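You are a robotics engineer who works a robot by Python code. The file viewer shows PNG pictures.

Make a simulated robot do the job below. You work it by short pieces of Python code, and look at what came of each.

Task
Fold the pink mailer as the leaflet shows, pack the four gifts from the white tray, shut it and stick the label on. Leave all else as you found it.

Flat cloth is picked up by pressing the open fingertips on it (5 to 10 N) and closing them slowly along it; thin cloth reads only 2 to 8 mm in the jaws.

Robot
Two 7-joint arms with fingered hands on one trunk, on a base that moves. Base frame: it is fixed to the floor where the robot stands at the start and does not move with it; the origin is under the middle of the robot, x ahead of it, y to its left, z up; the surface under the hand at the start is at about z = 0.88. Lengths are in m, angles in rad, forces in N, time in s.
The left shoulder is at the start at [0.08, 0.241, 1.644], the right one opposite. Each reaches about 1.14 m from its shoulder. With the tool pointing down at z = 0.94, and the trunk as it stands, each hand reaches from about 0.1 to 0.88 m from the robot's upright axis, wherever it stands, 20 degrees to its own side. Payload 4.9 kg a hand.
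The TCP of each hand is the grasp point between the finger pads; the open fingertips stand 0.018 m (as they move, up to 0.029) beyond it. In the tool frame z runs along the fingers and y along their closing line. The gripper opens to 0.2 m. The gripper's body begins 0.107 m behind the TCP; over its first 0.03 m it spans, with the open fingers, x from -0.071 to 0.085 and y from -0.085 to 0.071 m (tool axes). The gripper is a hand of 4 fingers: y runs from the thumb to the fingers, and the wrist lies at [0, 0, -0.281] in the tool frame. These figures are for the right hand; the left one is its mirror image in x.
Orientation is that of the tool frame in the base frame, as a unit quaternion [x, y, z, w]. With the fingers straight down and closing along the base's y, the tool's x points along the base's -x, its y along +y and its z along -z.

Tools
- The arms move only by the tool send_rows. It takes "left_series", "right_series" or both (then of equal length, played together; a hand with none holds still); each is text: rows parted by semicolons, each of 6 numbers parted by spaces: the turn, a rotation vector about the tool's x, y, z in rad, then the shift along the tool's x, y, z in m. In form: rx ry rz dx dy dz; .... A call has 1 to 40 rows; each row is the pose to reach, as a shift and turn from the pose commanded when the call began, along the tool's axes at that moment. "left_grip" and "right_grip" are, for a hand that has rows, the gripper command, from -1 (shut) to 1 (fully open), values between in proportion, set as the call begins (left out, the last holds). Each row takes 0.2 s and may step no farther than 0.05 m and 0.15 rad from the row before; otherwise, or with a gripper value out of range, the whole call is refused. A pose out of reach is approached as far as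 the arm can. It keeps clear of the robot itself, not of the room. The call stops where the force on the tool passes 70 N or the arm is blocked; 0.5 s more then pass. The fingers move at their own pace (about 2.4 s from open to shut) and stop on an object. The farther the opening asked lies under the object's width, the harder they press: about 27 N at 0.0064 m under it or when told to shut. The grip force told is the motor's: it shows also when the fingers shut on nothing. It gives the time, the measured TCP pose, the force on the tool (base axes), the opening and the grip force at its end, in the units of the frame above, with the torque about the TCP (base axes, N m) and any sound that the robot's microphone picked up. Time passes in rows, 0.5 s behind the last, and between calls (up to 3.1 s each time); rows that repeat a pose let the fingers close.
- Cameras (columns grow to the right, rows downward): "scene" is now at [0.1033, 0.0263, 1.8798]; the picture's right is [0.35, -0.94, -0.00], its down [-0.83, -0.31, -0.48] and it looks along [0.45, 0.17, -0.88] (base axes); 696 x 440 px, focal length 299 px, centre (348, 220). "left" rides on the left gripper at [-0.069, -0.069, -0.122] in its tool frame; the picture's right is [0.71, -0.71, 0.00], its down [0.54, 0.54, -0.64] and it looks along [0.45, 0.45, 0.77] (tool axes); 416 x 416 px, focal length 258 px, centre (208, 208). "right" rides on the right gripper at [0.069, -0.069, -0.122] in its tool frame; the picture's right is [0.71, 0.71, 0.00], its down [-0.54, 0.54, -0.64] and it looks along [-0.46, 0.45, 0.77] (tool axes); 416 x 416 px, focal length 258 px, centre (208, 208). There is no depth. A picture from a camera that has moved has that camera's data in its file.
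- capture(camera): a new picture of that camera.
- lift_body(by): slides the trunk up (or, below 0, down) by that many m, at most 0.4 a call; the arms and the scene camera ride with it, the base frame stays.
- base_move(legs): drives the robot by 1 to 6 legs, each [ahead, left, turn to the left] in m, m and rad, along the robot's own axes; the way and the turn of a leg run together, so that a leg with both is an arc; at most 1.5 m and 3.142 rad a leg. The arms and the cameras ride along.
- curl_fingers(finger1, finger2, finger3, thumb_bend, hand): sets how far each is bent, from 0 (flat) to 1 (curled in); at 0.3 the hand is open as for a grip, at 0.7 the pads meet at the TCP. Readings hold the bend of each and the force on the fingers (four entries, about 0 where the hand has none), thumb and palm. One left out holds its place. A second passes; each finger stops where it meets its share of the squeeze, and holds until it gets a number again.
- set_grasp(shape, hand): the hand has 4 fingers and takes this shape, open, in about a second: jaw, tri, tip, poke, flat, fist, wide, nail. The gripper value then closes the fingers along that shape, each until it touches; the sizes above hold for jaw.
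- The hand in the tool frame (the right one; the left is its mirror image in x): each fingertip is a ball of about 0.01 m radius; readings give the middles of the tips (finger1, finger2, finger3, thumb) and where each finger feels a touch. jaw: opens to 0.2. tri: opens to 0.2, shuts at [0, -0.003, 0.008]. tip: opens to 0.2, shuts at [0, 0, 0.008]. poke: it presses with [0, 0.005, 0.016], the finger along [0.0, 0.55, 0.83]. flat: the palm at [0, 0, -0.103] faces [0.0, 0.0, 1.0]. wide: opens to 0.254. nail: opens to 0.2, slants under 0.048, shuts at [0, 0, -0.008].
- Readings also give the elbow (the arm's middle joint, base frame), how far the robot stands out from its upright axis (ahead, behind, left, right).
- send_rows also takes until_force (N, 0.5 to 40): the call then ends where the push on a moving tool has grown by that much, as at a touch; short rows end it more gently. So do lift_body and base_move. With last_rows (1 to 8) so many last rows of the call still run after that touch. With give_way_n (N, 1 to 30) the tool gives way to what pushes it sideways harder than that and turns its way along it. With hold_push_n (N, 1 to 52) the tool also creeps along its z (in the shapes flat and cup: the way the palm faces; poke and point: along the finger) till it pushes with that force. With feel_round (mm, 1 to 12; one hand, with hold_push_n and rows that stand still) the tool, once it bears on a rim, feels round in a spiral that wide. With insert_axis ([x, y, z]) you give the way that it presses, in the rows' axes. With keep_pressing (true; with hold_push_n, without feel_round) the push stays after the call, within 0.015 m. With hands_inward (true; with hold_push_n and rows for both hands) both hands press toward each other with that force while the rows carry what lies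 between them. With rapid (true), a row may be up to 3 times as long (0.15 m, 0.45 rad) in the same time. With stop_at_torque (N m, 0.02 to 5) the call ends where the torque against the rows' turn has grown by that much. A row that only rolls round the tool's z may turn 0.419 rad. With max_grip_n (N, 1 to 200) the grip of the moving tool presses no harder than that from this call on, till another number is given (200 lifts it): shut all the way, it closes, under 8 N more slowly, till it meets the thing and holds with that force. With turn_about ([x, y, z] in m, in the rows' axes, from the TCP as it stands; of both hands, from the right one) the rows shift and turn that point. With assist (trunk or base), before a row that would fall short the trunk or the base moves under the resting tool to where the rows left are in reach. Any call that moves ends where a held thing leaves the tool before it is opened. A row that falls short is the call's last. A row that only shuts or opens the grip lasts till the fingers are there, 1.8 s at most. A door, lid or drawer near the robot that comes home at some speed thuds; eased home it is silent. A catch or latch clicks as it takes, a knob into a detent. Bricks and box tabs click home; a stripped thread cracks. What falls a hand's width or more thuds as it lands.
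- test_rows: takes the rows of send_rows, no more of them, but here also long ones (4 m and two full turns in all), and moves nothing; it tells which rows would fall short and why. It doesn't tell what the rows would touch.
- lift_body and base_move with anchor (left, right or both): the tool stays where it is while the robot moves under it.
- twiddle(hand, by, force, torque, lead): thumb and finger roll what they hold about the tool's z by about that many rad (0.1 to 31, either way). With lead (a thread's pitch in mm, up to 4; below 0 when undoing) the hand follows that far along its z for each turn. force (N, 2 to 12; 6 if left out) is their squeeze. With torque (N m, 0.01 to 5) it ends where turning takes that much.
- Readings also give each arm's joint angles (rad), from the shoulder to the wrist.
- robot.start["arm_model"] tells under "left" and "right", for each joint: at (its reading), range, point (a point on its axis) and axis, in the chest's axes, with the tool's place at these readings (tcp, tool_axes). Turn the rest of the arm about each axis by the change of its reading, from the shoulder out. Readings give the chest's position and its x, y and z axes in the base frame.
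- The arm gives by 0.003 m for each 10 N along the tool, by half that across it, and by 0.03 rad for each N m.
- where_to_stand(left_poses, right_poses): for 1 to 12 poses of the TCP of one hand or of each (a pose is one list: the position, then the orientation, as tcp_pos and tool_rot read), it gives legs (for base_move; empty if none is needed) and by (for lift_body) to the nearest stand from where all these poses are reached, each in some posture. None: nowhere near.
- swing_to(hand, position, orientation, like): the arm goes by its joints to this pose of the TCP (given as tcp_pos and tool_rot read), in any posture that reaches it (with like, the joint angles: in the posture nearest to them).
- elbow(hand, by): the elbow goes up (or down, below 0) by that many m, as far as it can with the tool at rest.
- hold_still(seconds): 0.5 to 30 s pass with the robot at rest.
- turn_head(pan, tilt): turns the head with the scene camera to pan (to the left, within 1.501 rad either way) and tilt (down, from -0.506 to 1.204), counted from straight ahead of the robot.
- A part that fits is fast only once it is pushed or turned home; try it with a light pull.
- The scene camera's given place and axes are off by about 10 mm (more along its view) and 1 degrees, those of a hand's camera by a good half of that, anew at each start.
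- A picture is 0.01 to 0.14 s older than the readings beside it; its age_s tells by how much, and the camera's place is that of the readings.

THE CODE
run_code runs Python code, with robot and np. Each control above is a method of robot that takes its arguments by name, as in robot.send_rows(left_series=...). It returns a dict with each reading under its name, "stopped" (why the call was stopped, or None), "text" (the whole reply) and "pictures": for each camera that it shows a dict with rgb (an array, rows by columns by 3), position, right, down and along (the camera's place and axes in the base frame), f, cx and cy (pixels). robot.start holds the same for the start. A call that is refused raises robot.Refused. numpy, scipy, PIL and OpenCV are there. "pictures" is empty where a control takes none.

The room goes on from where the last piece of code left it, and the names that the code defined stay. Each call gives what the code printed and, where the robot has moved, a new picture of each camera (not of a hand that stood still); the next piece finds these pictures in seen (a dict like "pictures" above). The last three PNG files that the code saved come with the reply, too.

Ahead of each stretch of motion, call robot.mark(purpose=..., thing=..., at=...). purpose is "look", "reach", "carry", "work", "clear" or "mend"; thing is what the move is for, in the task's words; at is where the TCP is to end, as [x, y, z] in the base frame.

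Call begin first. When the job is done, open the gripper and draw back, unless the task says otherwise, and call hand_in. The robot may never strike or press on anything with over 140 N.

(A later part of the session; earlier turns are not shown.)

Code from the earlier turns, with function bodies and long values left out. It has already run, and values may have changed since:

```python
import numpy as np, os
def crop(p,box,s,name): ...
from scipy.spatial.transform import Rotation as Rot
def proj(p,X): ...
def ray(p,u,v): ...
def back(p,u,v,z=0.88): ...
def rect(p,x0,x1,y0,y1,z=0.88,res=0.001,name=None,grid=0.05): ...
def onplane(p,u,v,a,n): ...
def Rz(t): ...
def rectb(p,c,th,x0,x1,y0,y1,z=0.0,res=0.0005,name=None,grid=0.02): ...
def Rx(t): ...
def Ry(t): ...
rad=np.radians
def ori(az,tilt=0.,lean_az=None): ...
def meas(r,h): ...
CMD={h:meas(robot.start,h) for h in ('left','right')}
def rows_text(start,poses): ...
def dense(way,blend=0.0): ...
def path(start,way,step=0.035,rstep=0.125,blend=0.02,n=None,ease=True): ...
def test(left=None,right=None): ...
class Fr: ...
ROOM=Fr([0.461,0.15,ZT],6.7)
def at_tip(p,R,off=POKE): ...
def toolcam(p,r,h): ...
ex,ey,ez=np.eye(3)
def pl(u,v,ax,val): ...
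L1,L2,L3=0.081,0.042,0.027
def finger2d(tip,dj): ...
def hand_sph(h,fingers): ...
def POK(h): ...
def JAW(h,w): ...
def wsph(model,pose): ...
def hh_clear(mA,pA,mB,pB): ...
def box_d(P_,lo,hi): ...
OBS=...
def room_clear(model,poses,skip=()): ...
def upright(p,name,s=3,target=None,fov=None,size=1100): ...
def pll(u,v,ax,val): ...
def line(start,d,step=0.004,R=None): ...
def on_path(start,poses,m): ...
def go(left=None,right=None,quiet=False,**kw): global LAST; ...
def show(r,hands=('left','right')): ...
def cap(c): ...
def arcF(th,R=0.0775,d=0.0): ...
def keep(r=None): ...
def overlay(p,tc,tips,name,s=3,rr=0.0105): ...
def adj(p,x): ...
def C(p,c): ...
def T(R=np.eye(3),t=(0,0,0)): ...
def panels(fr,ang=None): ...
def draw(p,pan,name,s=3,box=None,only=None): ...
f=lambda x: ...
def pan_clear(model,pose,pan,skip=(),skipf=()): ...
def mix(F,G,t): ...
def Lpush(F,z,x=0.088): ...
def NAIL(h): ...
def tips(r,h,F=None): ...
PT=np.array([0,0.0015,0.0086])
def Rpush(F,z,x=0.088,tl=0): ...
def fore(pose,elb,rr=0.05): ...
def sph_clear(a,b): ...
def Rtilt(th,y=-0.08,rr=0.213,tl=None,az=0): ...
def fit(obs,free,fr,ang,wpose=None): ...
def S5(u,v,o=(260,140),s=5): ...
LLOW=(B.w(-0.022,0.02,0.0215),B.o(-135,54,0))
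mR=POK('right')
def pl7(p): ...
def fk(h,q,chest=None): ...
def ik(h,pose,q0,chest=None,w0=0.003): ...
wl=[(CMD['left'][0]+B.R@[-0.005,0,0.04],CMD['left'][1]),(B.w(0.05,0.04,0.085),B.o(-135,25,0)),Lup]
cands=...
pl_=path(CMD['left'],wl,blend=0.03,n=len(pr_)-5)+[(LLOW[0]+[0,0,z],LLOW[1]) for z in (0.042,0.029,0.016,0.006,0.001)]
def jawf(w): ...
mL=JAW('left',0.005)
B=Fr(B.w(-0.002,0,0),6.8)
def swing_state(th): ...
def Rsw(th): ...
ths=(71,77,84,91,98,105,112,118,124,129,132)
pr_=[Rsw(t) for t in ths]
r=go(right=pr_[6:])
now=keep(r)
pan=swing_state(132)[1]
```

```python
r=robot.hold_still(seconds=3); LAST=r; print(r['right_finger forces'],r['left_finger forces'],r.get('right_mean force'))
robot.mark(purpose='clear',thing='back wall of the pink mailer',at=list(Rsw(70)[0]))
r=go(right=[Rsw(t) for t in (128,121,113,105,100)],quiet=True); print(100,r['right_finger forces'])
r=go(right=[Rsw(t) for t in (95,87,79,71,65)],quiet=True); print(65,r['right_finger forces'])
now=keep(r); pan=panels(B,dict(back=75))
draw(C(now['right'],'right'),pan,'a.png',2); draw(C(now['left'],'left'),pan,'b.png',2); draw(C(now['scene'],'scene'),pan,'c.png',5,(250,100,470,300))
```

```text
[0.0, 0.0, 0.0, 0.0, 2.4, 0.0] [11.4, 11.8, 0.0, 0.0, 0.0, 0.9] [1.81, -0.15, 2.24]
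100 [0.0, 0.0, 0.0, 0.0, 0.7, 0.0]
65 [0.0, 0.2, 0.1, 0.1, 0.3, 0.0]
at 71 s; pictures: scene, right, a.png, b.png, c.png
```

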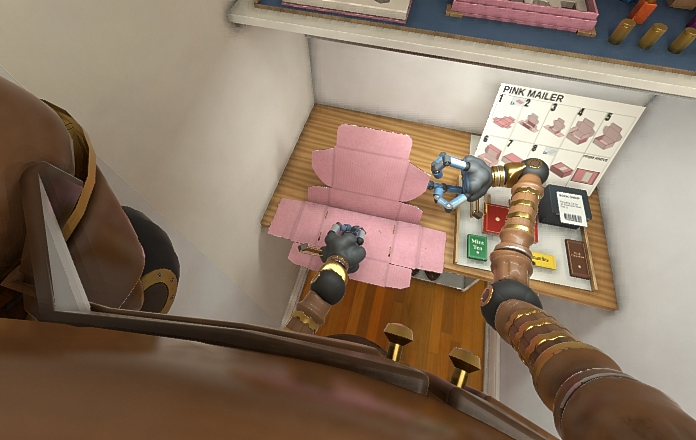

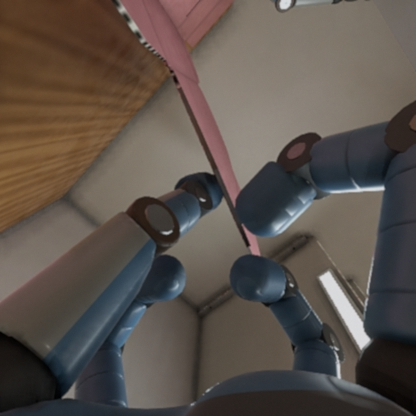

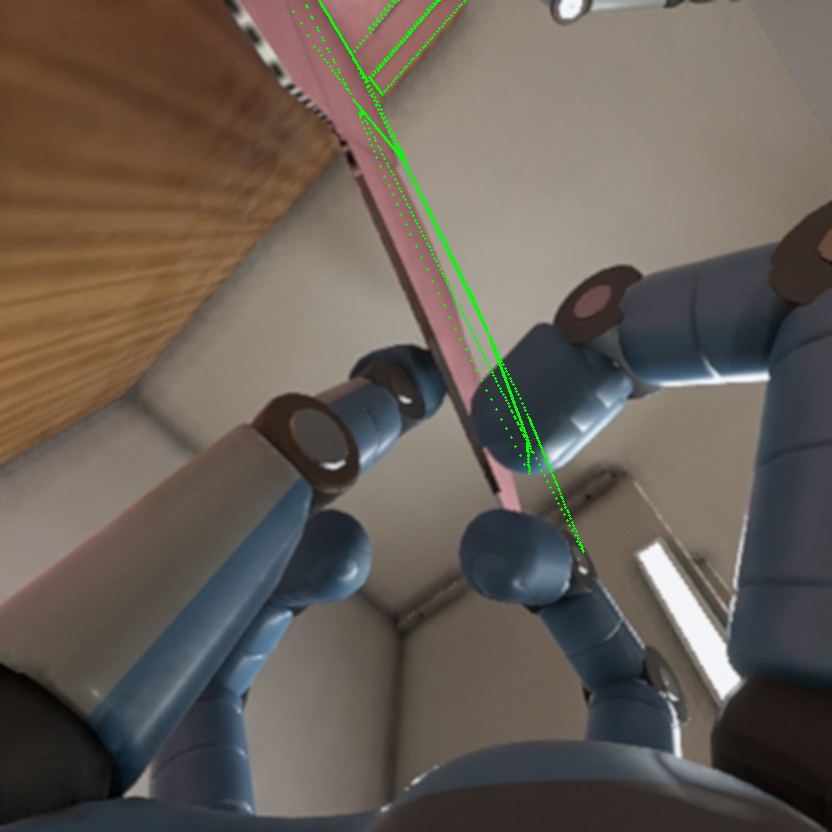

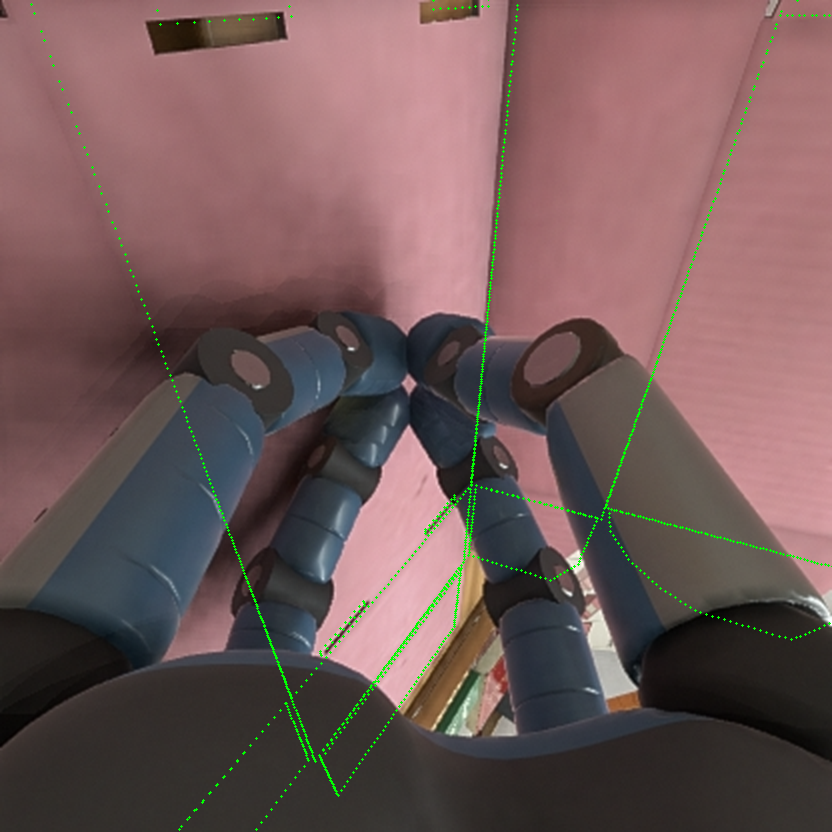

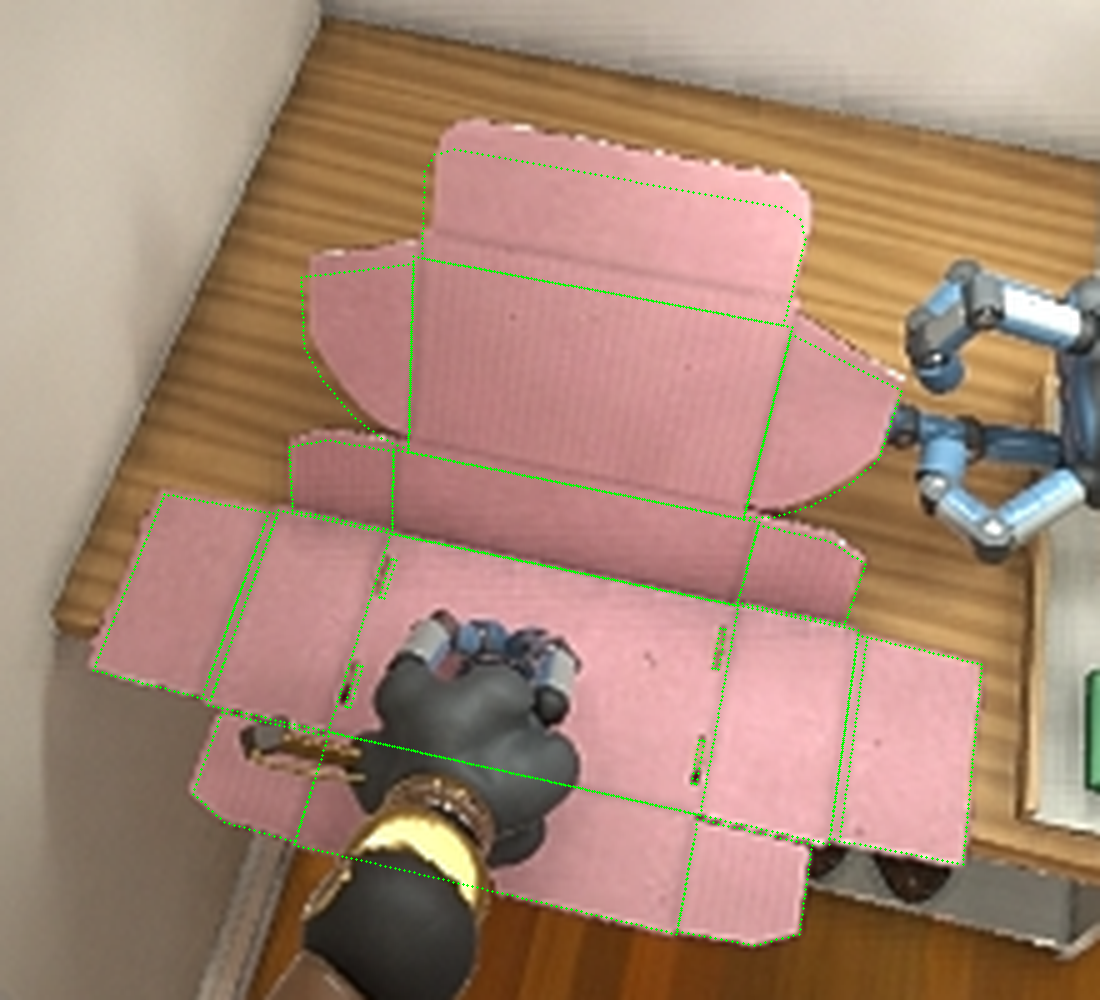

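```python
def pan_d(s,pan,skip=()):
    """signed clearances of spheres s (N,4) to panels -> min over panels (N,)"""
    best=np.full(len(s),9.)
    for n,(V,M,pts) in pan.items():
        if n in skip or n.startswith('slot'): continue
        q=(s[:,:3]-M[:3,3])@M[:3,:3]; e0=pts; ed=np.roll(pts,-1,0)-e0
        w=q[:,None,:2]-e0[None]; t=np.clip((w*ed).sum(2)/(ed*ed).sum(1),0,1); dd=np.linalg.norm(w-t[...,None]*ed,axis=2).min(1)
        cr=ed[None,:,0]*w[...,1]-ed[None,:,1]*w[...,0]; ins=(cr>=0).all(1)|(cr<=0).all(1)
        best=np.minimum(best,np.hypot(np.where(ins,0,dd),q[:,2])-s[:,3]-0.001)
    return best
OBS['trayrim']=([0.03,-0.78,0],[0.41,-0.315,0.024]); OBS['tea']=([0.04,-0.43,0],[0.14,-0.35,0.04]); OBS['book']=([0.15,-0.58,0],[0.28,-0.39,0.045])
OBS['leaflet']=([0.40,-0.8,0],[0.62,-0.33,0.3]); OBS['disp']=([0.25,-0.76,0],[0.42,-0.57,0.11])
def room_d(s):
    Pb=(s[:,:3]-ROOM.c)@ROOM.R; return np.min([box_d(Pb,lo,hi) for lo,hi in OBS.values()],0)-s[:,3]
def clear_many(model,X,Rs,off,pan,other=None,skipf=('thd',),skip=()):
    ok=np.array([n not in skipf for n in model[1]]); S0=model[0][ok]
    Pw=np.einsum('kij,nj->kni',Rs,S0[:,:3]-off)+X; s=np.c_[Pw.reshape(-1,3),np.tile(S0[:,3],len(Rs))]
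    d=np.minimum(pan_d(s,pan,skip),room_d(s))
    if other is not None:
        from scipy.spatial.distance import cdist
        d=np.minimum(d,(cdist(s[:,:3],other[:,:3])-other[:,3]).min(1)-s[:,3]-0.008)
    return d.reshape(len(Rs),-1).min(1)
def dp_ori(model,states,cand,off,R_start=None,other=None,cap=0.008,wrot=0.004,skipf=('thd',),F=None,bias=None):
    F=F or B; Rs=np.array([F.o(*c) for c in cand]); Q=Rot.from_matrix(Rs).as_quat()
    ang=2*np.arccos(np.clip(np.abs(Q@Q.T),0,1)); trans=wrot*(ang+3*ang**2)
    cl=[clear_many(model,X,Rs,off,pn,other,skipf) for X,pn in states]
    cost=[np.maximum(cap-c,0)+4*np.maximum(-c,0)+(0 if bias is None else bias) for c in cl]
    acc=cost[0]+(0 if R_start is None else wrot*(Rot.from_matrix(Rs).inv()*Rot.from_matrix(R_start)).magnitude()); bp=[]
    for c in cost[1:]:
        m=acc[:,None]+trans; bp.append(m.argmin(0)); acc=m.min(0)+c
    i=int(acc.argmin()); idx=[i]
    for b in bp[::-1]: i=int(b[i]); idx.append(i)
    idx=idx[::-1]
    return [(cand[i],round(float(cl[k][i]),4)) for k,i in enumerate(idx)]
def Mv(e): return np.interp(e,[0,30,60,81,130,180],[0,0.275,0.25,0.205,0.19,0.19])/0.24
def on_panel(pn,n,x,y,z): return (pn[n][1]@np.array([x,y,z,1]))[:3]
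def earB_state(e,side='R',s=0.052,h=0.038):
    tq=Mv(e)*0.072/s*np.cos(rad(e))*h
    ph=np.arange(5,100.); ph=ph[np.abs(0.155*rad(ph-58)+0.056*np.cos(rad(ph))-tq).argmin()]
    A={'back':ph,'eB'+side:e,'dR':4}; pn=panels(B,A); sg=1 if side=='L' else -1
    return on_panel(pn,'eB'+side,h,sg*s,-0.0118),pn,A
es=(0,15,30,45,60,75,90,105,120,135)
sts=[earB_state(e) for e in es]
cand=[(az,tl,az+dl) for az in range(50,111,10) for tl in range(20,71,10) for dl in (-45,-30,-15,0,15)]
res=dp_ori(mR,[s[:2] for s in sts],cand,PT,other=wsph(mL,CMD['left']))
for e,s,x in zip(es,sts,res): print(e,s[2]['back'],B.b(s[0]).round(3),x)
```

```text
0 43.0 [ 0.111 -0.171  0.017] ((110, 50, 125), 0.0069)
15 58.0 [ 0.094 -0.172  0.033] ((110, 50, 110), 0.0081)
30 70.0 [ 0.074 -0.17   0.041] ((100, 50, 100), 0.0143)
45 64.0 [ 0.067 -0.164  0.047] ((100, 50, 100), 0.0151)
60 57.0 [ 0.063 -0.155  0.053] ((100, 50, 100), 0.013)
75 49.0 [ 0.065 -0.144  0.06 ] ((90, 50, 90), 0.0082)
90 43.0 [ 0.068 -0.131  0.064] ((80, 50, 80), 0.0191)
105 37.0 [ 0.074 -0.117  0.065] ((80, 50, 80), 0.0199)
120 33.0 [ 0.08  -0.103  0.063] ((80, 50, 80), 0.0215)
135 29.0 [ 0.087 -0.091  0.058] ((80, 50, 80), 0.0206)
at 71 s; pictures: none, as the robot has not moved
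```

```python
pn43=panels(B,dict(back=44,dR=4))
w=[Rsw(55),Rsw(44),at_tip(B.w(0.195,-0.195,0.09),B.o(97,66),PT),at_tip(B.w(0.15,-0.218,0.05),B.o(100,54),PT),at_tip(B.w(0.118,-0.205,0.02),B.o(104,49),PT),at_tip(B.w(0.114,-0.174,0.0165),B.o(105,49,115),PT)]
pr_=path(CMD['right'],w,step=0.022,blend=0.012)
print(len(pr_),[pan_clear(mR,p,pn43)[0] for p in pr_],room_clear(mR,pr_)); test(right=pr_)
robot.mark(purpose='reach',thing='right back ear of the pink mailer',at=list(pr_[-1][0]))
r=go(right=pr_)
now=keep(r); pan=pn43
draw(C(now['right'],'right'),pan,'a.png',2); draw(C(now['left'],'left'),pan,'b.png',2); draw(C(now['scene'],'scene'),pan,'c.png',5,(250,100,470,300))
```

```text
12 [0.0011, 0.0039, -0.0113, 0.0002, 0.013, 0.025, 0.0291, 0.0323, 0.0185, 0.0112, 0.0042, 0.0041] {'tea': (-0.001, 'cam', 9), 'trayrim': (0.011, 'thp', 9), 'book': (0.003, 'cam', 8), 'table': (0.007, 'thd', 11)}
every row is in reach
right fingertips at the last pose, as now bent (base frame): [[0.627, -0.062, 0.932], [0.651, -0.027, 0.954], [0.688, -0.033, 0.923], [0.639, -0.018, 0.897]]
t 73.6 stopped: None
  right tcp [0.6432, -0.0243, 0.9042] F [-0.2, -0.2, 0.0] M [-0.02, 0.02, -0.04] w 0.0 ff [0.0, 0.0, 0.1, 0.0, 0.0, 0.0] 
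     q [-0.021, 0.539, -0.065, 0.955, 0.813, -1.869, -1.784] elb [0.3426, -0.2332, 1.1585]
   + left_touch : [[-0.0161, 0.005, 0.0129], [-0.005, 0.0167, 0.0131], None, None]
at 74 s; pictures: scene, right, a.png, b.png, c.png
```

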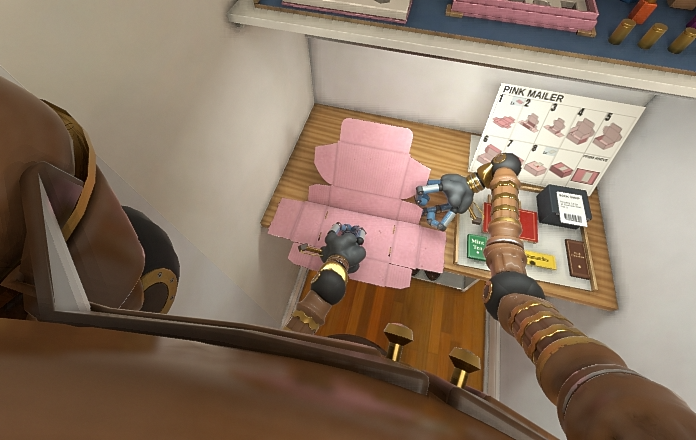

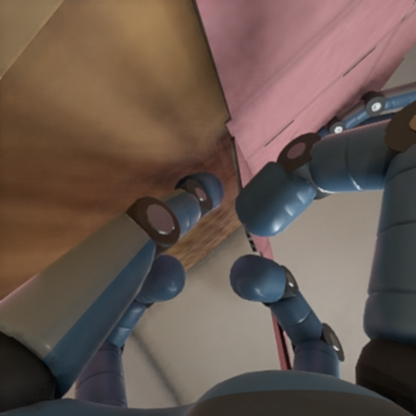

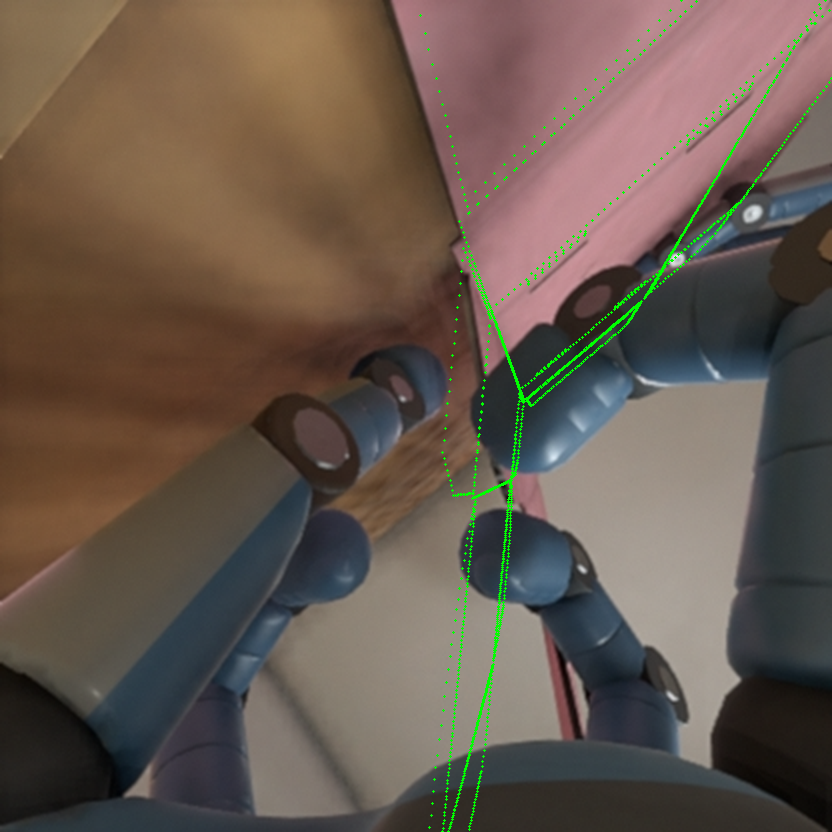

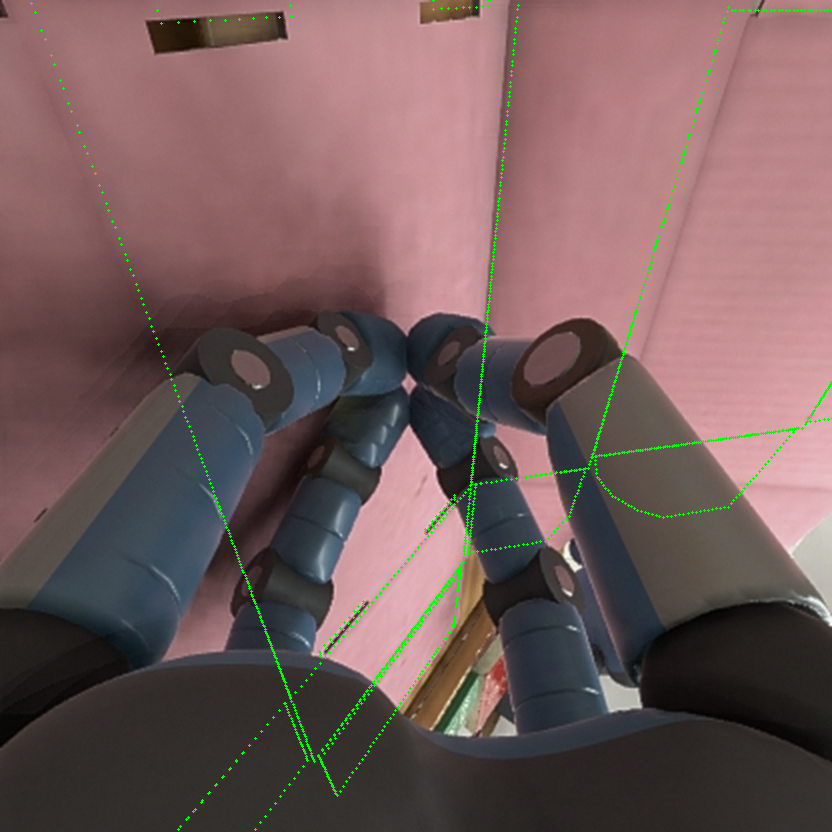

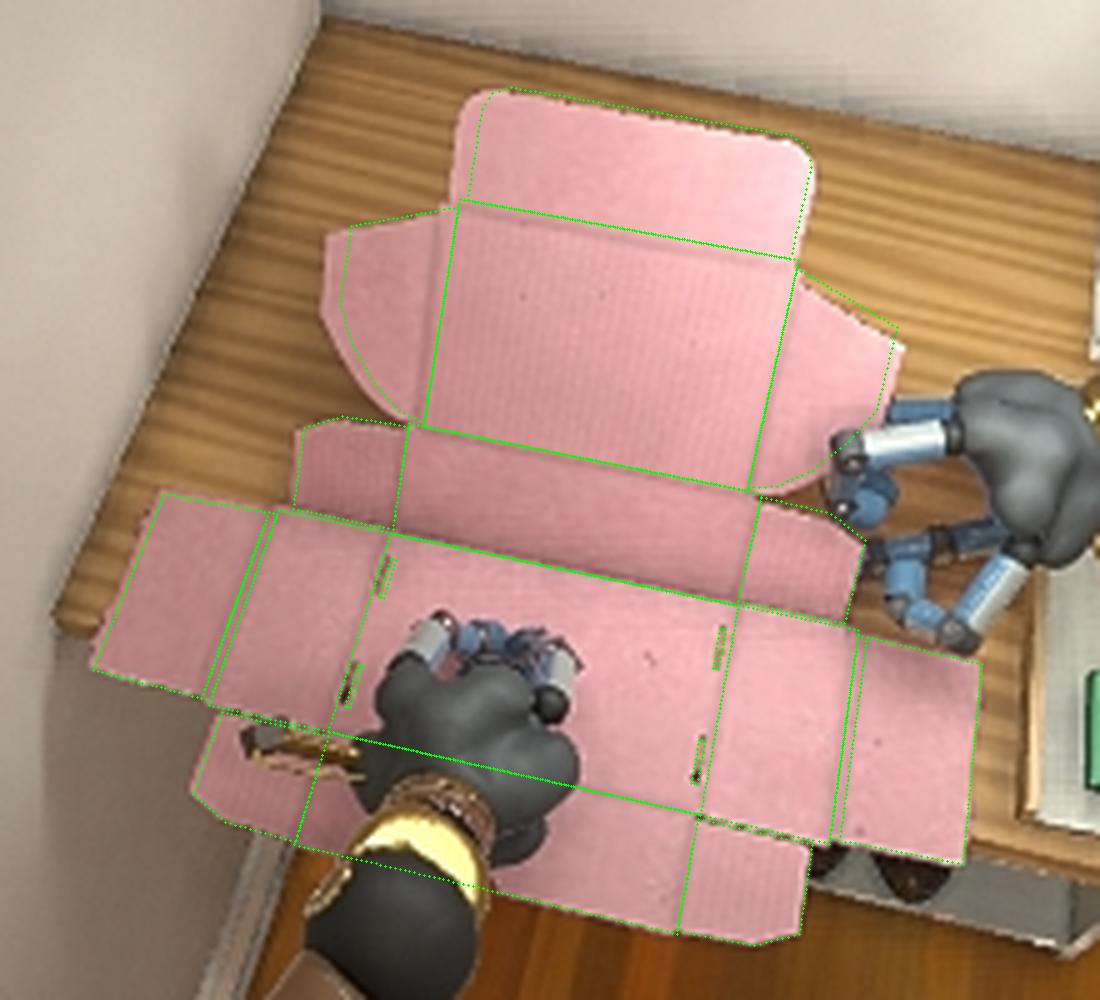

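```python
sc=C(now['scene'],'scene'); pL=C(now['left'],'left')
obs=[(*S5(325,237,(250,100)),'dL',(0.120,0.068)),(*S5(904,348,(250,100)),'dR',(0.120,-0.068)),(*S5(448,207,(250,100)),'lid',(0.149,0.106)),(pL,757/2,14/2,'back',(0.077,0.111)),(*S5(297,432,(250,100)),'eBL',(0.06,0.071))]
_,A=fit(obs,['back','lid','dR'],B,dict(back=52,lid=0,dR=4),(0.0005,0.0005,0.1))
def earB_state(e,side='R',s=0.052,h=0.038):
    tq=Mv(e)*0.072/s*np.cos(rad(e))*h
    ph=np.arange(5,100.); ph=ph[np.abs(0.155*rad(ph-63)+0.056*np.cos(rad(ph))-tq).argmin()]
    A={'back':ph,'eB'+side:e,'dR':6}; pn=panels(B,A); sg=1 if side=='L' else -1
    return on_panel(pn,'eB'+side,h,sg*s,-0.0118),pn,A
es=(5,18,32,46,60,75,90,105,120,135,148)
sts=[earB_state(e) for e in es]
pr_=[at_tip(s[0],B.o(np.interp(e,[0,60,100],[103,98,85]),50),PT) for e,s in zip(es,sts)]
for e,s,p in zip(es,sts,pr_): print(e,s[2]['back'],B.b(s[0]).round(3),pan_clear(mR,p,s[1],skipf=('thd',)),room_clear(mR,[p]),hh_clear(mL,CMD['left'],mR,p)[0])
test(right=pr_)
```

```text
shift [ 0.     -0.0003 -0.0227] {'back': np.float64(57.1), 'lid': np.float64(1.8), 'dR': np.float64(5.8)} res [ 1.4  0.1 -0.3 -0.1 -0.2  1.   0.3 -1.8  0.5  0.3]
5 55.0 [ 0.103 -0.172  0.027] (0.007, 'eBR', 'thm') {'table': (0.017, 'thd', 0), 'trayrim': (0.018, 'cam', 0), 'tea': (0.002, 'cam', 0)} 0.177
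18 68.0 [ 0.085 -0.172  0.037] (0.0123, 'eBR', 'thm') {'table': (0.027, 'thd', 0), 'trayrim': (0.028, 'cam', 0), 'tea': (0.012, 'cam', 0)} 0.171
32 77.0 [ 0.067 -0.169  0.041] (0.0154, 'eBR', 'f2d') {'table': (0.031, 'thd', 0), 'trayrim': (0.032, 'cam', 0), 'tea': (0.016, 'cam', 0)} 0.161
46 71.0 [ 0.06  -0.164  0.045] (0.0164, 'eBR', 'f2d') {'table': (0.035, 'thd', 0), 'trayrim': (0.036, 'cam', 0), 'tea': (0.022, 'cam', 0)} 0.155
60 64.0 [ 0.057 -0.155  0.051] (0.0175, 'eBR', 'f2d') {'tea': (0.031, 'cam', 0)} 0.147
75 56.0 [ 0.058 -0.144  0.058] (0.0086, 'dR', 'f3m') {} 0.137
90 50.0 [ 0.06  -0.131  0.063] (0.0003, 'dR', 'f3p') {} 0.127
105 44.0 [ 0.066 -0.117  0.065] (0.0023, 'dR', 'f3p') {} 0.114
120 39.0 [ 0.073 -0.103  0.063] (0.0076, 'dR', 'f3p') {} 0.104
135 35.0 [ 0.081 -0.091  0.059] (0.0095, 'dR', 'f3p') {} 0.095
148 32.0 [ 0.088 -0.081  0.052] (0.0078, 'dR', 'f3p') {} 0.087
every row is in reach
right fingertips at the last pose, as now bent (base frame): [[0.569, 0.034, 0.963], [0.602, 0.057, 0.989], [0.637, 0.037, 0.963], [0.602, 0.071, 0.933]]
at 74 s; pictures: scene
```

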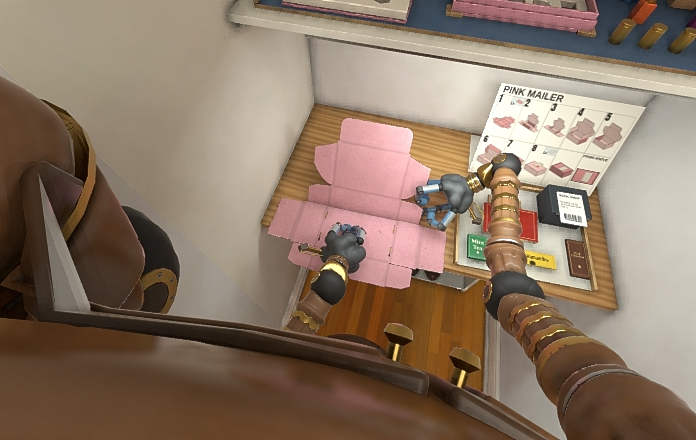

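```python
def swing_state(th):
    M=min(0.186*rad(th-66),0.2); F=(M+0.056*np.cos(rad(th)))
    rho=np.interp(th,[0,100,135],[0.165,0.160,0.155]); dep=np.interp(th,[0,95,125,150],[0.018,0.018,0.024,0.034]); F=max(F/rho,0)
    lid=2+0.85*np.degrees((F*(rho-0.077)-0.028*np.cos(rad(th)))/0.44); fl=6+np.degrees(F*max(0.068-dep,0)/0.25)
    A=dict(back=th,lid=lid,dR=fl); pn=panels(B,A)
    X=(pn['dR'][1]@np.array([rho-0.077,-(0.068-dep),-0.0118,1]))[:3]
    return A,pn,X
def Rsw(th):
    A,pn,X=swing_state(th)
    return at_tip(X,B.o(np.interp(th,[17,45,68,105,135,160],[92,95,100,100,96,90]),np.interp(th,[17,30,50,75,105,135,160],[54,64,78,72,58,42,30])),PT)
def hand_sph(h,fingers):
    sx=1 if h=='right' else -1
    dirs=[np.array([sx,0,0.]),ey,np.array([-sx,0,0.]),-ey]; out=[];nm=[]
    for k,(d,f) in enumerate(zip(dirs,fingers)):
        for j,rr in enumerate((0.0135,0.012,0.0108)):
            for t in np.linspace(0,1,7 if j==0 else 4)[1:]:
                q=f[j]+(f[j+1]-f[j])*t; out.append([*(d*q[0]+ez*q[1]),rr]); nm.append(['f1','f2','f3','th'][k]+'pmd'[j])
        for z in (-0.128,-0.145): out.append([*(d*0.048+ez*z),0.024]); nm.append('kn')
    out.append([0,0,-0.153,0.05]);nm.append('palm')
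    for z in (-0.2,-0.24,-0.281): out.append([0,0,z,0.052]);nm.append('wrist')
    out.append([sx*0.072,-0.072,-0.126,0.016]);nm.append('cam')
    out.append([sx*0.05,-0.05,-0.15,0.012]);nm.append('cam')
    return np.array(out),nm
mR=POK('right'); mL=JAW('left',0.03)
LS=(B.w(0.012,0.246,0.0205),B.o(-45))
ths=(57,63,72,81,90,99,108,117,126,135,143,150,156,160)
for th in ths:
    A,pn,X=swing_state(th); print(th,{k:round(v) for k,v in A.items()},B.b(X).round(3),pan_clear(mR,Rsw(th),pn,skipf=('thd',)),room_clear(mR,[Rsw(th)]),pan_clear(mL,LS,pn,skip=('iL','rL','sL')))
print(room_clear(mL,[LS]))
pn56=panels(B,dict(back=57,lid=2,dR=6))
w=[at_tip(B.w(0.125,-0.2,0.035),B.o(103,50),PT),at_tip(B.w(0.16,-0.205,0.09),B.o(99,66),PT),at_tip(B.w(0.176,-0.185,0.124),B.o(97,76),PT),Rsw(55)]
wl=[(CMD['left'][0]+B.R@[-0.005,0.01,0.03],CMD['left'][1]),(B.w(-0.01,0.16,0.06),B.o(-85,22,0)),(LS[0]+[0,0,0.022],LS[1]),(LS[0]+[0,0,0.002],LS[1])]
pl_=path(CMD['left'],wl,step=0.03,blend=0.02); pr_=path(CMD['right'],w,blend=0.012,n=len(pl_))
print(len(pl_),[pan_clear(mR,p,pn56)[0] for p in pr_],room_clear(mR,pr_)); print([pan_clear(mL,p,pn56)[0] for p in pl_],room_clear(mL,pl_))
test(left=pl_,right=pr_+[Rsw(t) for t in ths])
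```

```text
57 {'back': 57, 'lid': 0, 'dR': 6} [ 0.169 -0.16   0.133] (0.0066, 'dR', 'f2d') {} (0.0387, 'eBL', 'f2m')
63 {'back': 63, 'lid': 2, 'dR': 7} [ 0.152 -0.16   0.143] (0.0054, 'dR', 'f2d') {} (0.0376, 'eBL', 'f2m')
72 {'back': 72, 'lid': 3, 'dR': 9} [ 0.125 -0.16   0.154] (0.0073, 'dR', 'f2d') {} (0.0292, 'eBL', 'f2p')
81 {'back': 81, 'lid': 5, 'dR': 10} [ 0.096 -0.16   0.16 ] (0.0092, 'dR', 'thm') {} (0.0204, 'eBL', 'f2p')
90 {'back': 90, 'lid': 6, 'dR': 12} [ 0.068 -0.16   0.16 ] (0.009, 'dR', 'thm') {} (0.0124, 'eBL', 'f2p')
99 {'back': 99, 'lid': 8, 'dR': 13} [ 0.039 -0.16   0.156] (0.0089, 'dR', 'thm') {} (0.0064, 'eBL', 'f2p')
108 {'back': 108, 'lid': 10, 'dR': 14} [ 0.013 -0.158  0.146] (0.0089, 'dR', 'thm') {} (0.0047, 'eBL', 'f2p')
117 {'back': 117, 'lid': 11, 'dR': 15} [-0.01  -0.156  0.131] (0.009, 'dR', 'f1d') {} (0.005, 'eBL', 'f2m')
126 {'back': 126, 'lid': 13, 'dR': 16} [-0.03  -0.154  0.114] (0.0075, 'dR', 'f1d') {} (0.0085, 'eBL', 'f2m')
135 {'back': 135, 'lid': 13, 'dR': 15} [-0.045 -0.151  0.096] (0.0096, 'dR', 'f1m') {} (0.0112, 'eBL', 'f2m')
143 {'back': 143, 'lid': 13, 'dR': 14} [-0.056 -0.148  0.08 ] (0.0121, 'dR', 'thm') {} (0.013, 'eBL', 'f2m')
150 {'back': 150, 'lid': 13, 'dR': 14} [-0.065 -0.145  0.064] (0.0129, 'dR', 'thm') {} (0.0148, 'eBL', 'f2m')
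156 {'back': 156, 'lid': 13, 'dR': 13} [-0.071 -0.145  0.05 ] (0.014, 'dR', 'thm') {} (0.017, 'eBL', 'f2m')
160 {'back': 160, 'lid': 13, 'dR': 13} [-0.074 -0.145  0.039] (0.0147, 'dR', 'thm') {'table': (0.039, 'thd', 0)} (0.0187, 'eBL', 'f2m')
{'table': (0.003, 'f1d', 0), 'wall': (0.015, 'kn', 0)}
17 [-0.0006, 0.0028, 0.0072, 0.0117, 0.0119, 0.0111, 0.0109, 0.0142, 0.0176, 0.021, 0.0221, 0.0204, 0.0186, 0.0187, 0.0144, 0.0086, 0.0044] {'table': (0.009, 'thd', 0), 'trayrim': (0.022, 'cam', 0), 'tea': (0.006, 'cam', 0), 'book': (0.013, 'cam', 4)}
[0.0054, 0.0218, 0.0221, 0.0227, 0.0236, 0.0247, 0.0262, 0.028, 0.03, 0.0309, 0.0295, 0.0281, 0.0267, 0.0254, 0.0241, 0.017, 0.0027] {'table': (0.005, 'f1d', 16), 'wall': (0.015, 'kn', 16)}
every row is in reach
left fingertips at the last pose, as now bent (base frame): [[0.481, 0.379, 0.89], [0.498, 0.381, 0.89], [0.496, 0.398, 0.889], [0.478, 0.396, 0.889]]
right fingertips at the last pose, as now bent (base frame): [[0.418, -0.039, 0.961], [0.448, -0.006, 0.978], [0.486, -0.031, 0.961], [0.449, -0.012, 0.921]]
at 74 s; pictures: scene
```

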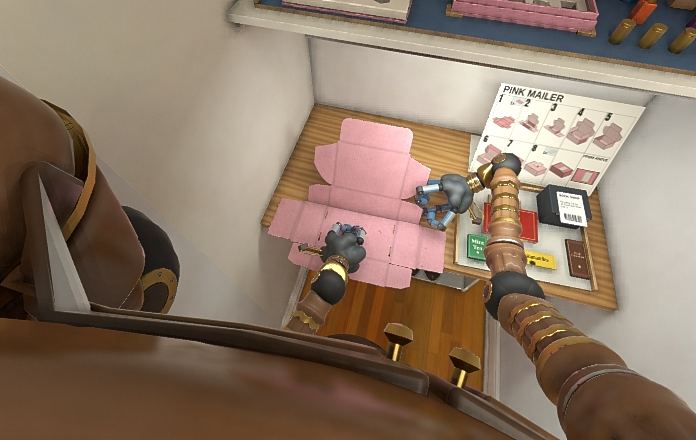

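```python
robot.mark(purpose='reach',thing='side panel and lid of the pink mailer',at=list(pr_[-1][0]))
r=go(left=pl_,right=pr_,left_grip=-0.7)
robot.mark(purpose='work',thing='back wall of the pink mailer',at=list(Rsw(160)[0]))
r=go(left=[LS]*4,hold_push_n=22,keep_pressing=True)
now=keep(r); pan=pn56
draw(C(now['right'],'right'),pan,'a.png',2); draw(C(now['left'],'left'),pan,'b.png',2); draw(C(now['scene'],'scene'),pan,'c.png',5,(240,100,470,300))
```

```text
t 77.5 stopped: None
  left tcp [0.4886, 0.3883, 0.9033] F [-0.7, 1.2, 9.5] M [0.04, 0.09, -0.03] w 0.0305 ff [2.2, 1.5, 0.7, 0.0, 5.2, 0.0] 
     q [0.403, -0.026, -0.054, 1.958, -0.003, -1.929, -1.014] elb [0.107, 0.2517, 1.0747]
  right tcp [0.6987, -0.0037, 1.0106] F [0.4, -0.2, -0.7] M [0.02, 0.0, 0.01] w 0.0 ff [0.1, 0.1, 0.1, 0.0, 0.0, 0.1] 
     q [-0.035, 0.572, 0.157, 0.878, 1.201, -1.855, -1.777] elb [0.3591, -0.2373, 1.1696]
   + left_touch : [[-0.0219, 0.001, 0.0186], [-0.0027, 0.0219, 0.0191], [0.0223, 0.0006, 0.0196], [-0.0012, -0.0249, 0.0182]]
t 78.4 stopped: None
  left tcp [0.4891, 0.388, 0.9032] F [-1.3, 1.2, 23.1] M [0.06, 0.17, -0.02] w 0.0304 ff [5.4, 3.7, 4.4, 0.0, 8.9, 0.0] 
     q [0.401, -0.023, -0.054, 1.955, -0.005, -1.927, -1.014] elb [0.113, 0.2517, 1.0784]
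   + left_mean force : [-2.7, 1.41, 22.36]
   + left_still pressing with : 22
   + left_touch : [[-0.0221, 0.0033, 0.0191], [-0.0021, 0.0216, 0.019], [0.0213, 0.0011, 0.0199], [-0.002, -0.0268, 0.019]]
   + right_mean force : [-0.11, -0.02, -0.39]
at 78 s; pictures: scene, right, left, a.png, b.png, c.png
```

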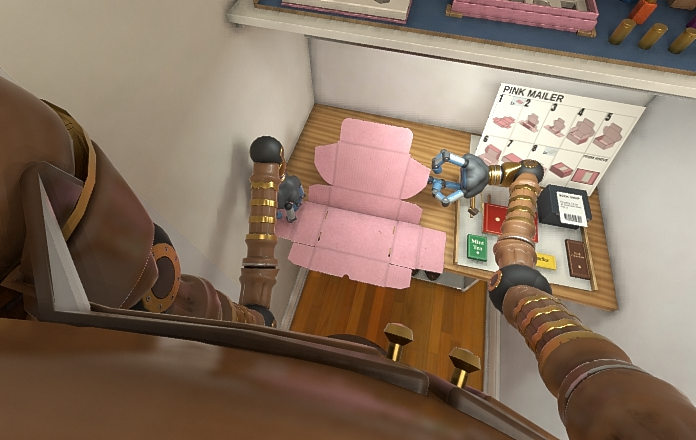

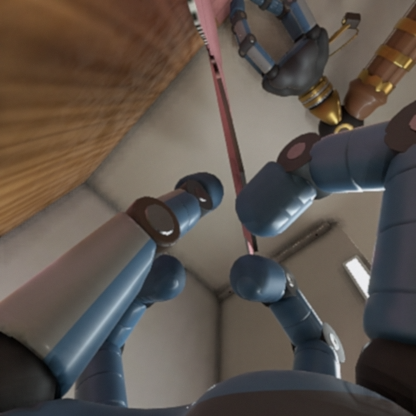

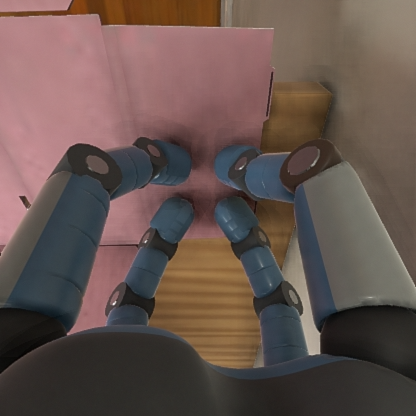

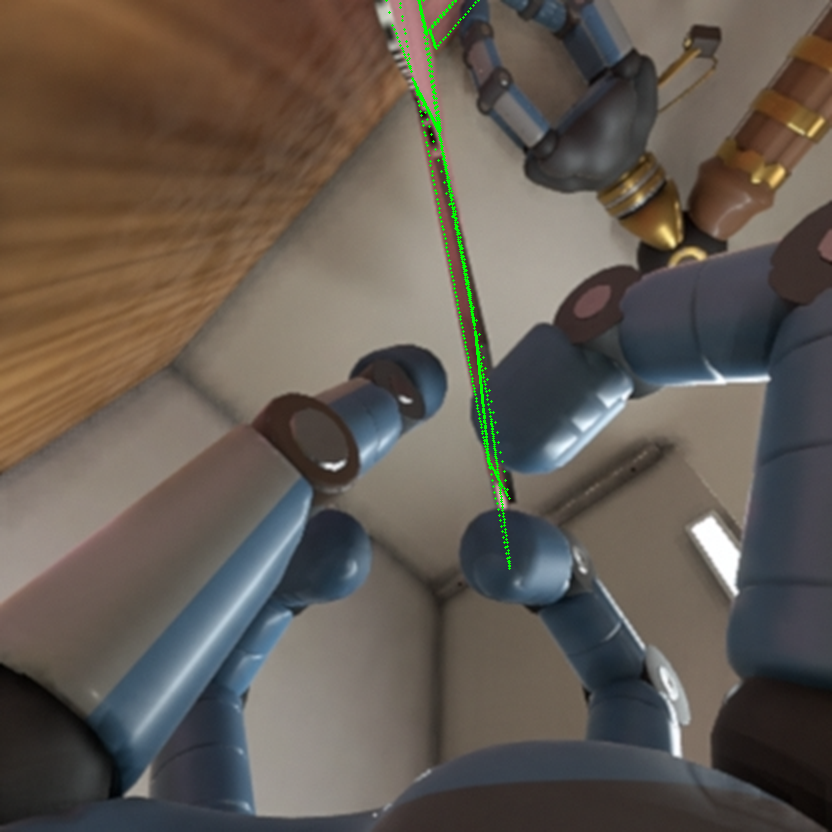

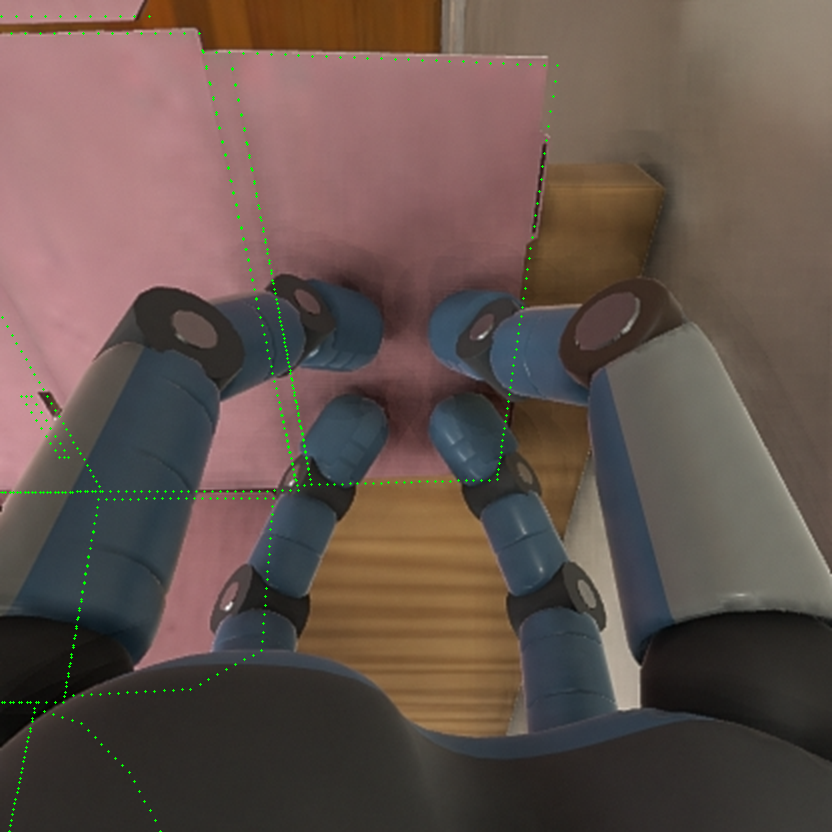

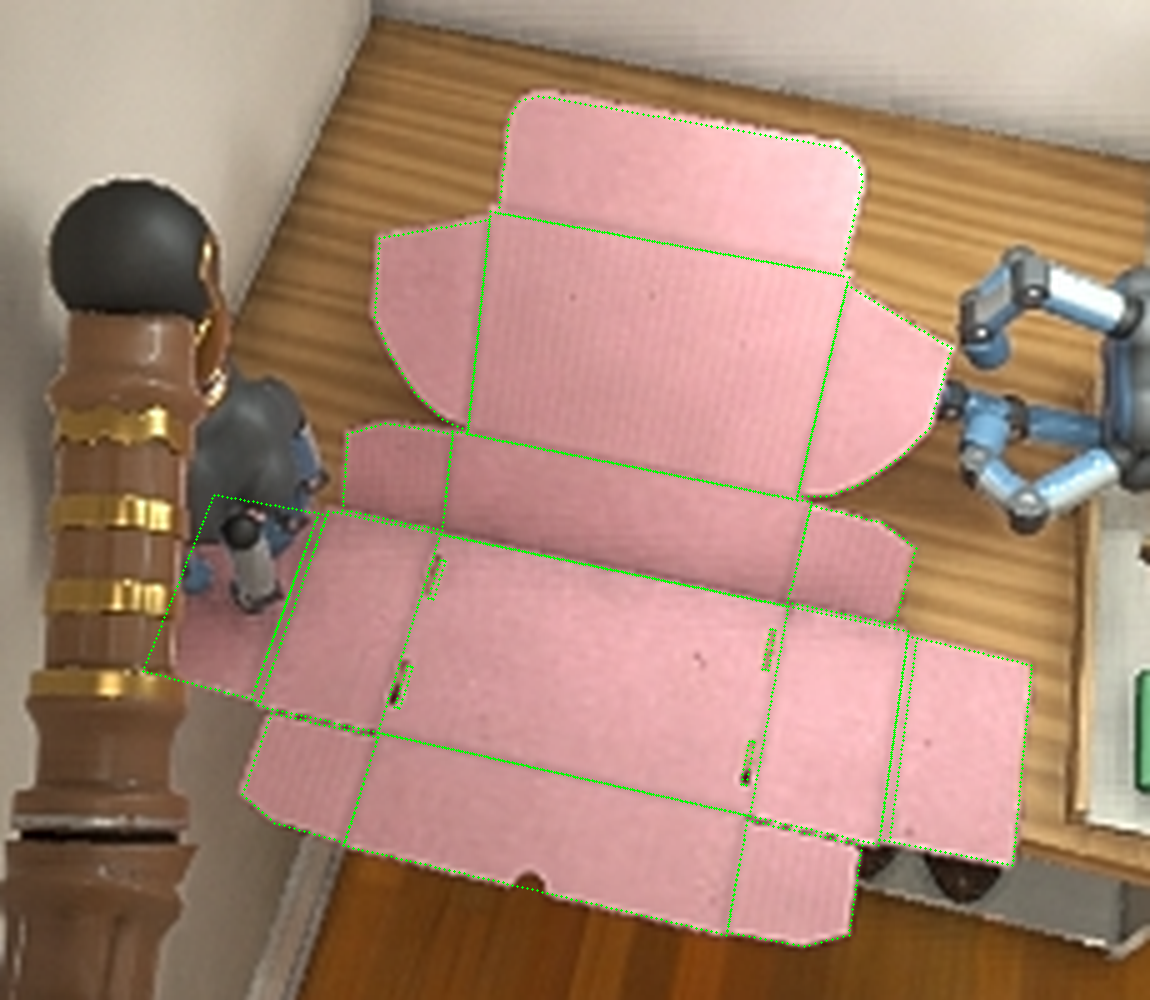

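```python
r=go(right=[Rsw(t) for t in (58,65,74,83,92,101,110,118,123)]); print(r['left_finger forces'])
now=keep(r); pan=swing_state(123)[1]
draw(C(now['scene'],'scene'),pan,'b.png',5,(240,130,470,330))
ok=r['right_finger forces'][4]>0.6 and r['right_finger forces'][4]<2.2 and not r['stopped']
if ok:
    r=go(right=[Rsw(t) for t in (128,136,144,151,157,160)]); print(r['left_finger forces'])
    now=keep(r); pan=swing_state(160)[1]
    draw(C(now['right'],'right'),pan,'a.png',2); draw(C(now['scene'],'scene'),pan,'c.png',5,(240,160,470,360))
```

```text
t 80.8 stopped: None
  right tcp [0.5002, -0.0206, 1.0078] F [0.3, 0.0, 1.2] M [0.03, -0.01, 0.01] w 0.0 ff [0.0, 0.1, 0.1, 0.0, 0.9, 0.0] 
     q [-0.089, 0.07, 0.058, 1.873, 0.916, -1.976, -1.424] elb [0.1536, -0.2355, 1.0819]
   + left_still pressing with : 22
   + left_touch : [[-0.0226, 0.0013, 0.019], [-0.0011, 0.0233, 0.0195], [0.0233, 0.0004, 0.0196], [0.0002, -0.0248, 0.0189]]
   + right_touch : [None, None, None, [0.006, -0.0009, 0.019]]
[9.0, 4.1, 3.0, 0.0, 7.1, 0.0]
t 82.7 stopped: None
  right tcp [0.4493, -0.0168, 0.9283] F [1.1, -4.7, 4.0] M [0.27, 0.03, 0.02] w 0.0 ff [0.0, 3.5, 0.1, 0.0, 1.4, 0.0] 
     q [-0.176, -0.113, -0.035, 2.018, 0.539, -1.813, -1.323] elb [0.0706, -0.2406, 1.076]
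   + left_still pressing with : 22
   + left_touch : [[-0.0234, 0.001, 0.0195], [-0.0009, 0.0218, 0.0192], [0.0221, -0.0005, 0.019], [-0.0033, -0.0263, 0.0186]]
   + right_touch : [None, [0.0023, 0.0622, -0.0212], None, [0.0025, -0.0007, 0.0189]]
[6.2, 3.9, 6.5, 0.1, 5.1, 0.0]
at 83 s; pictures: scene, right, b.png, a.png, c.png
```

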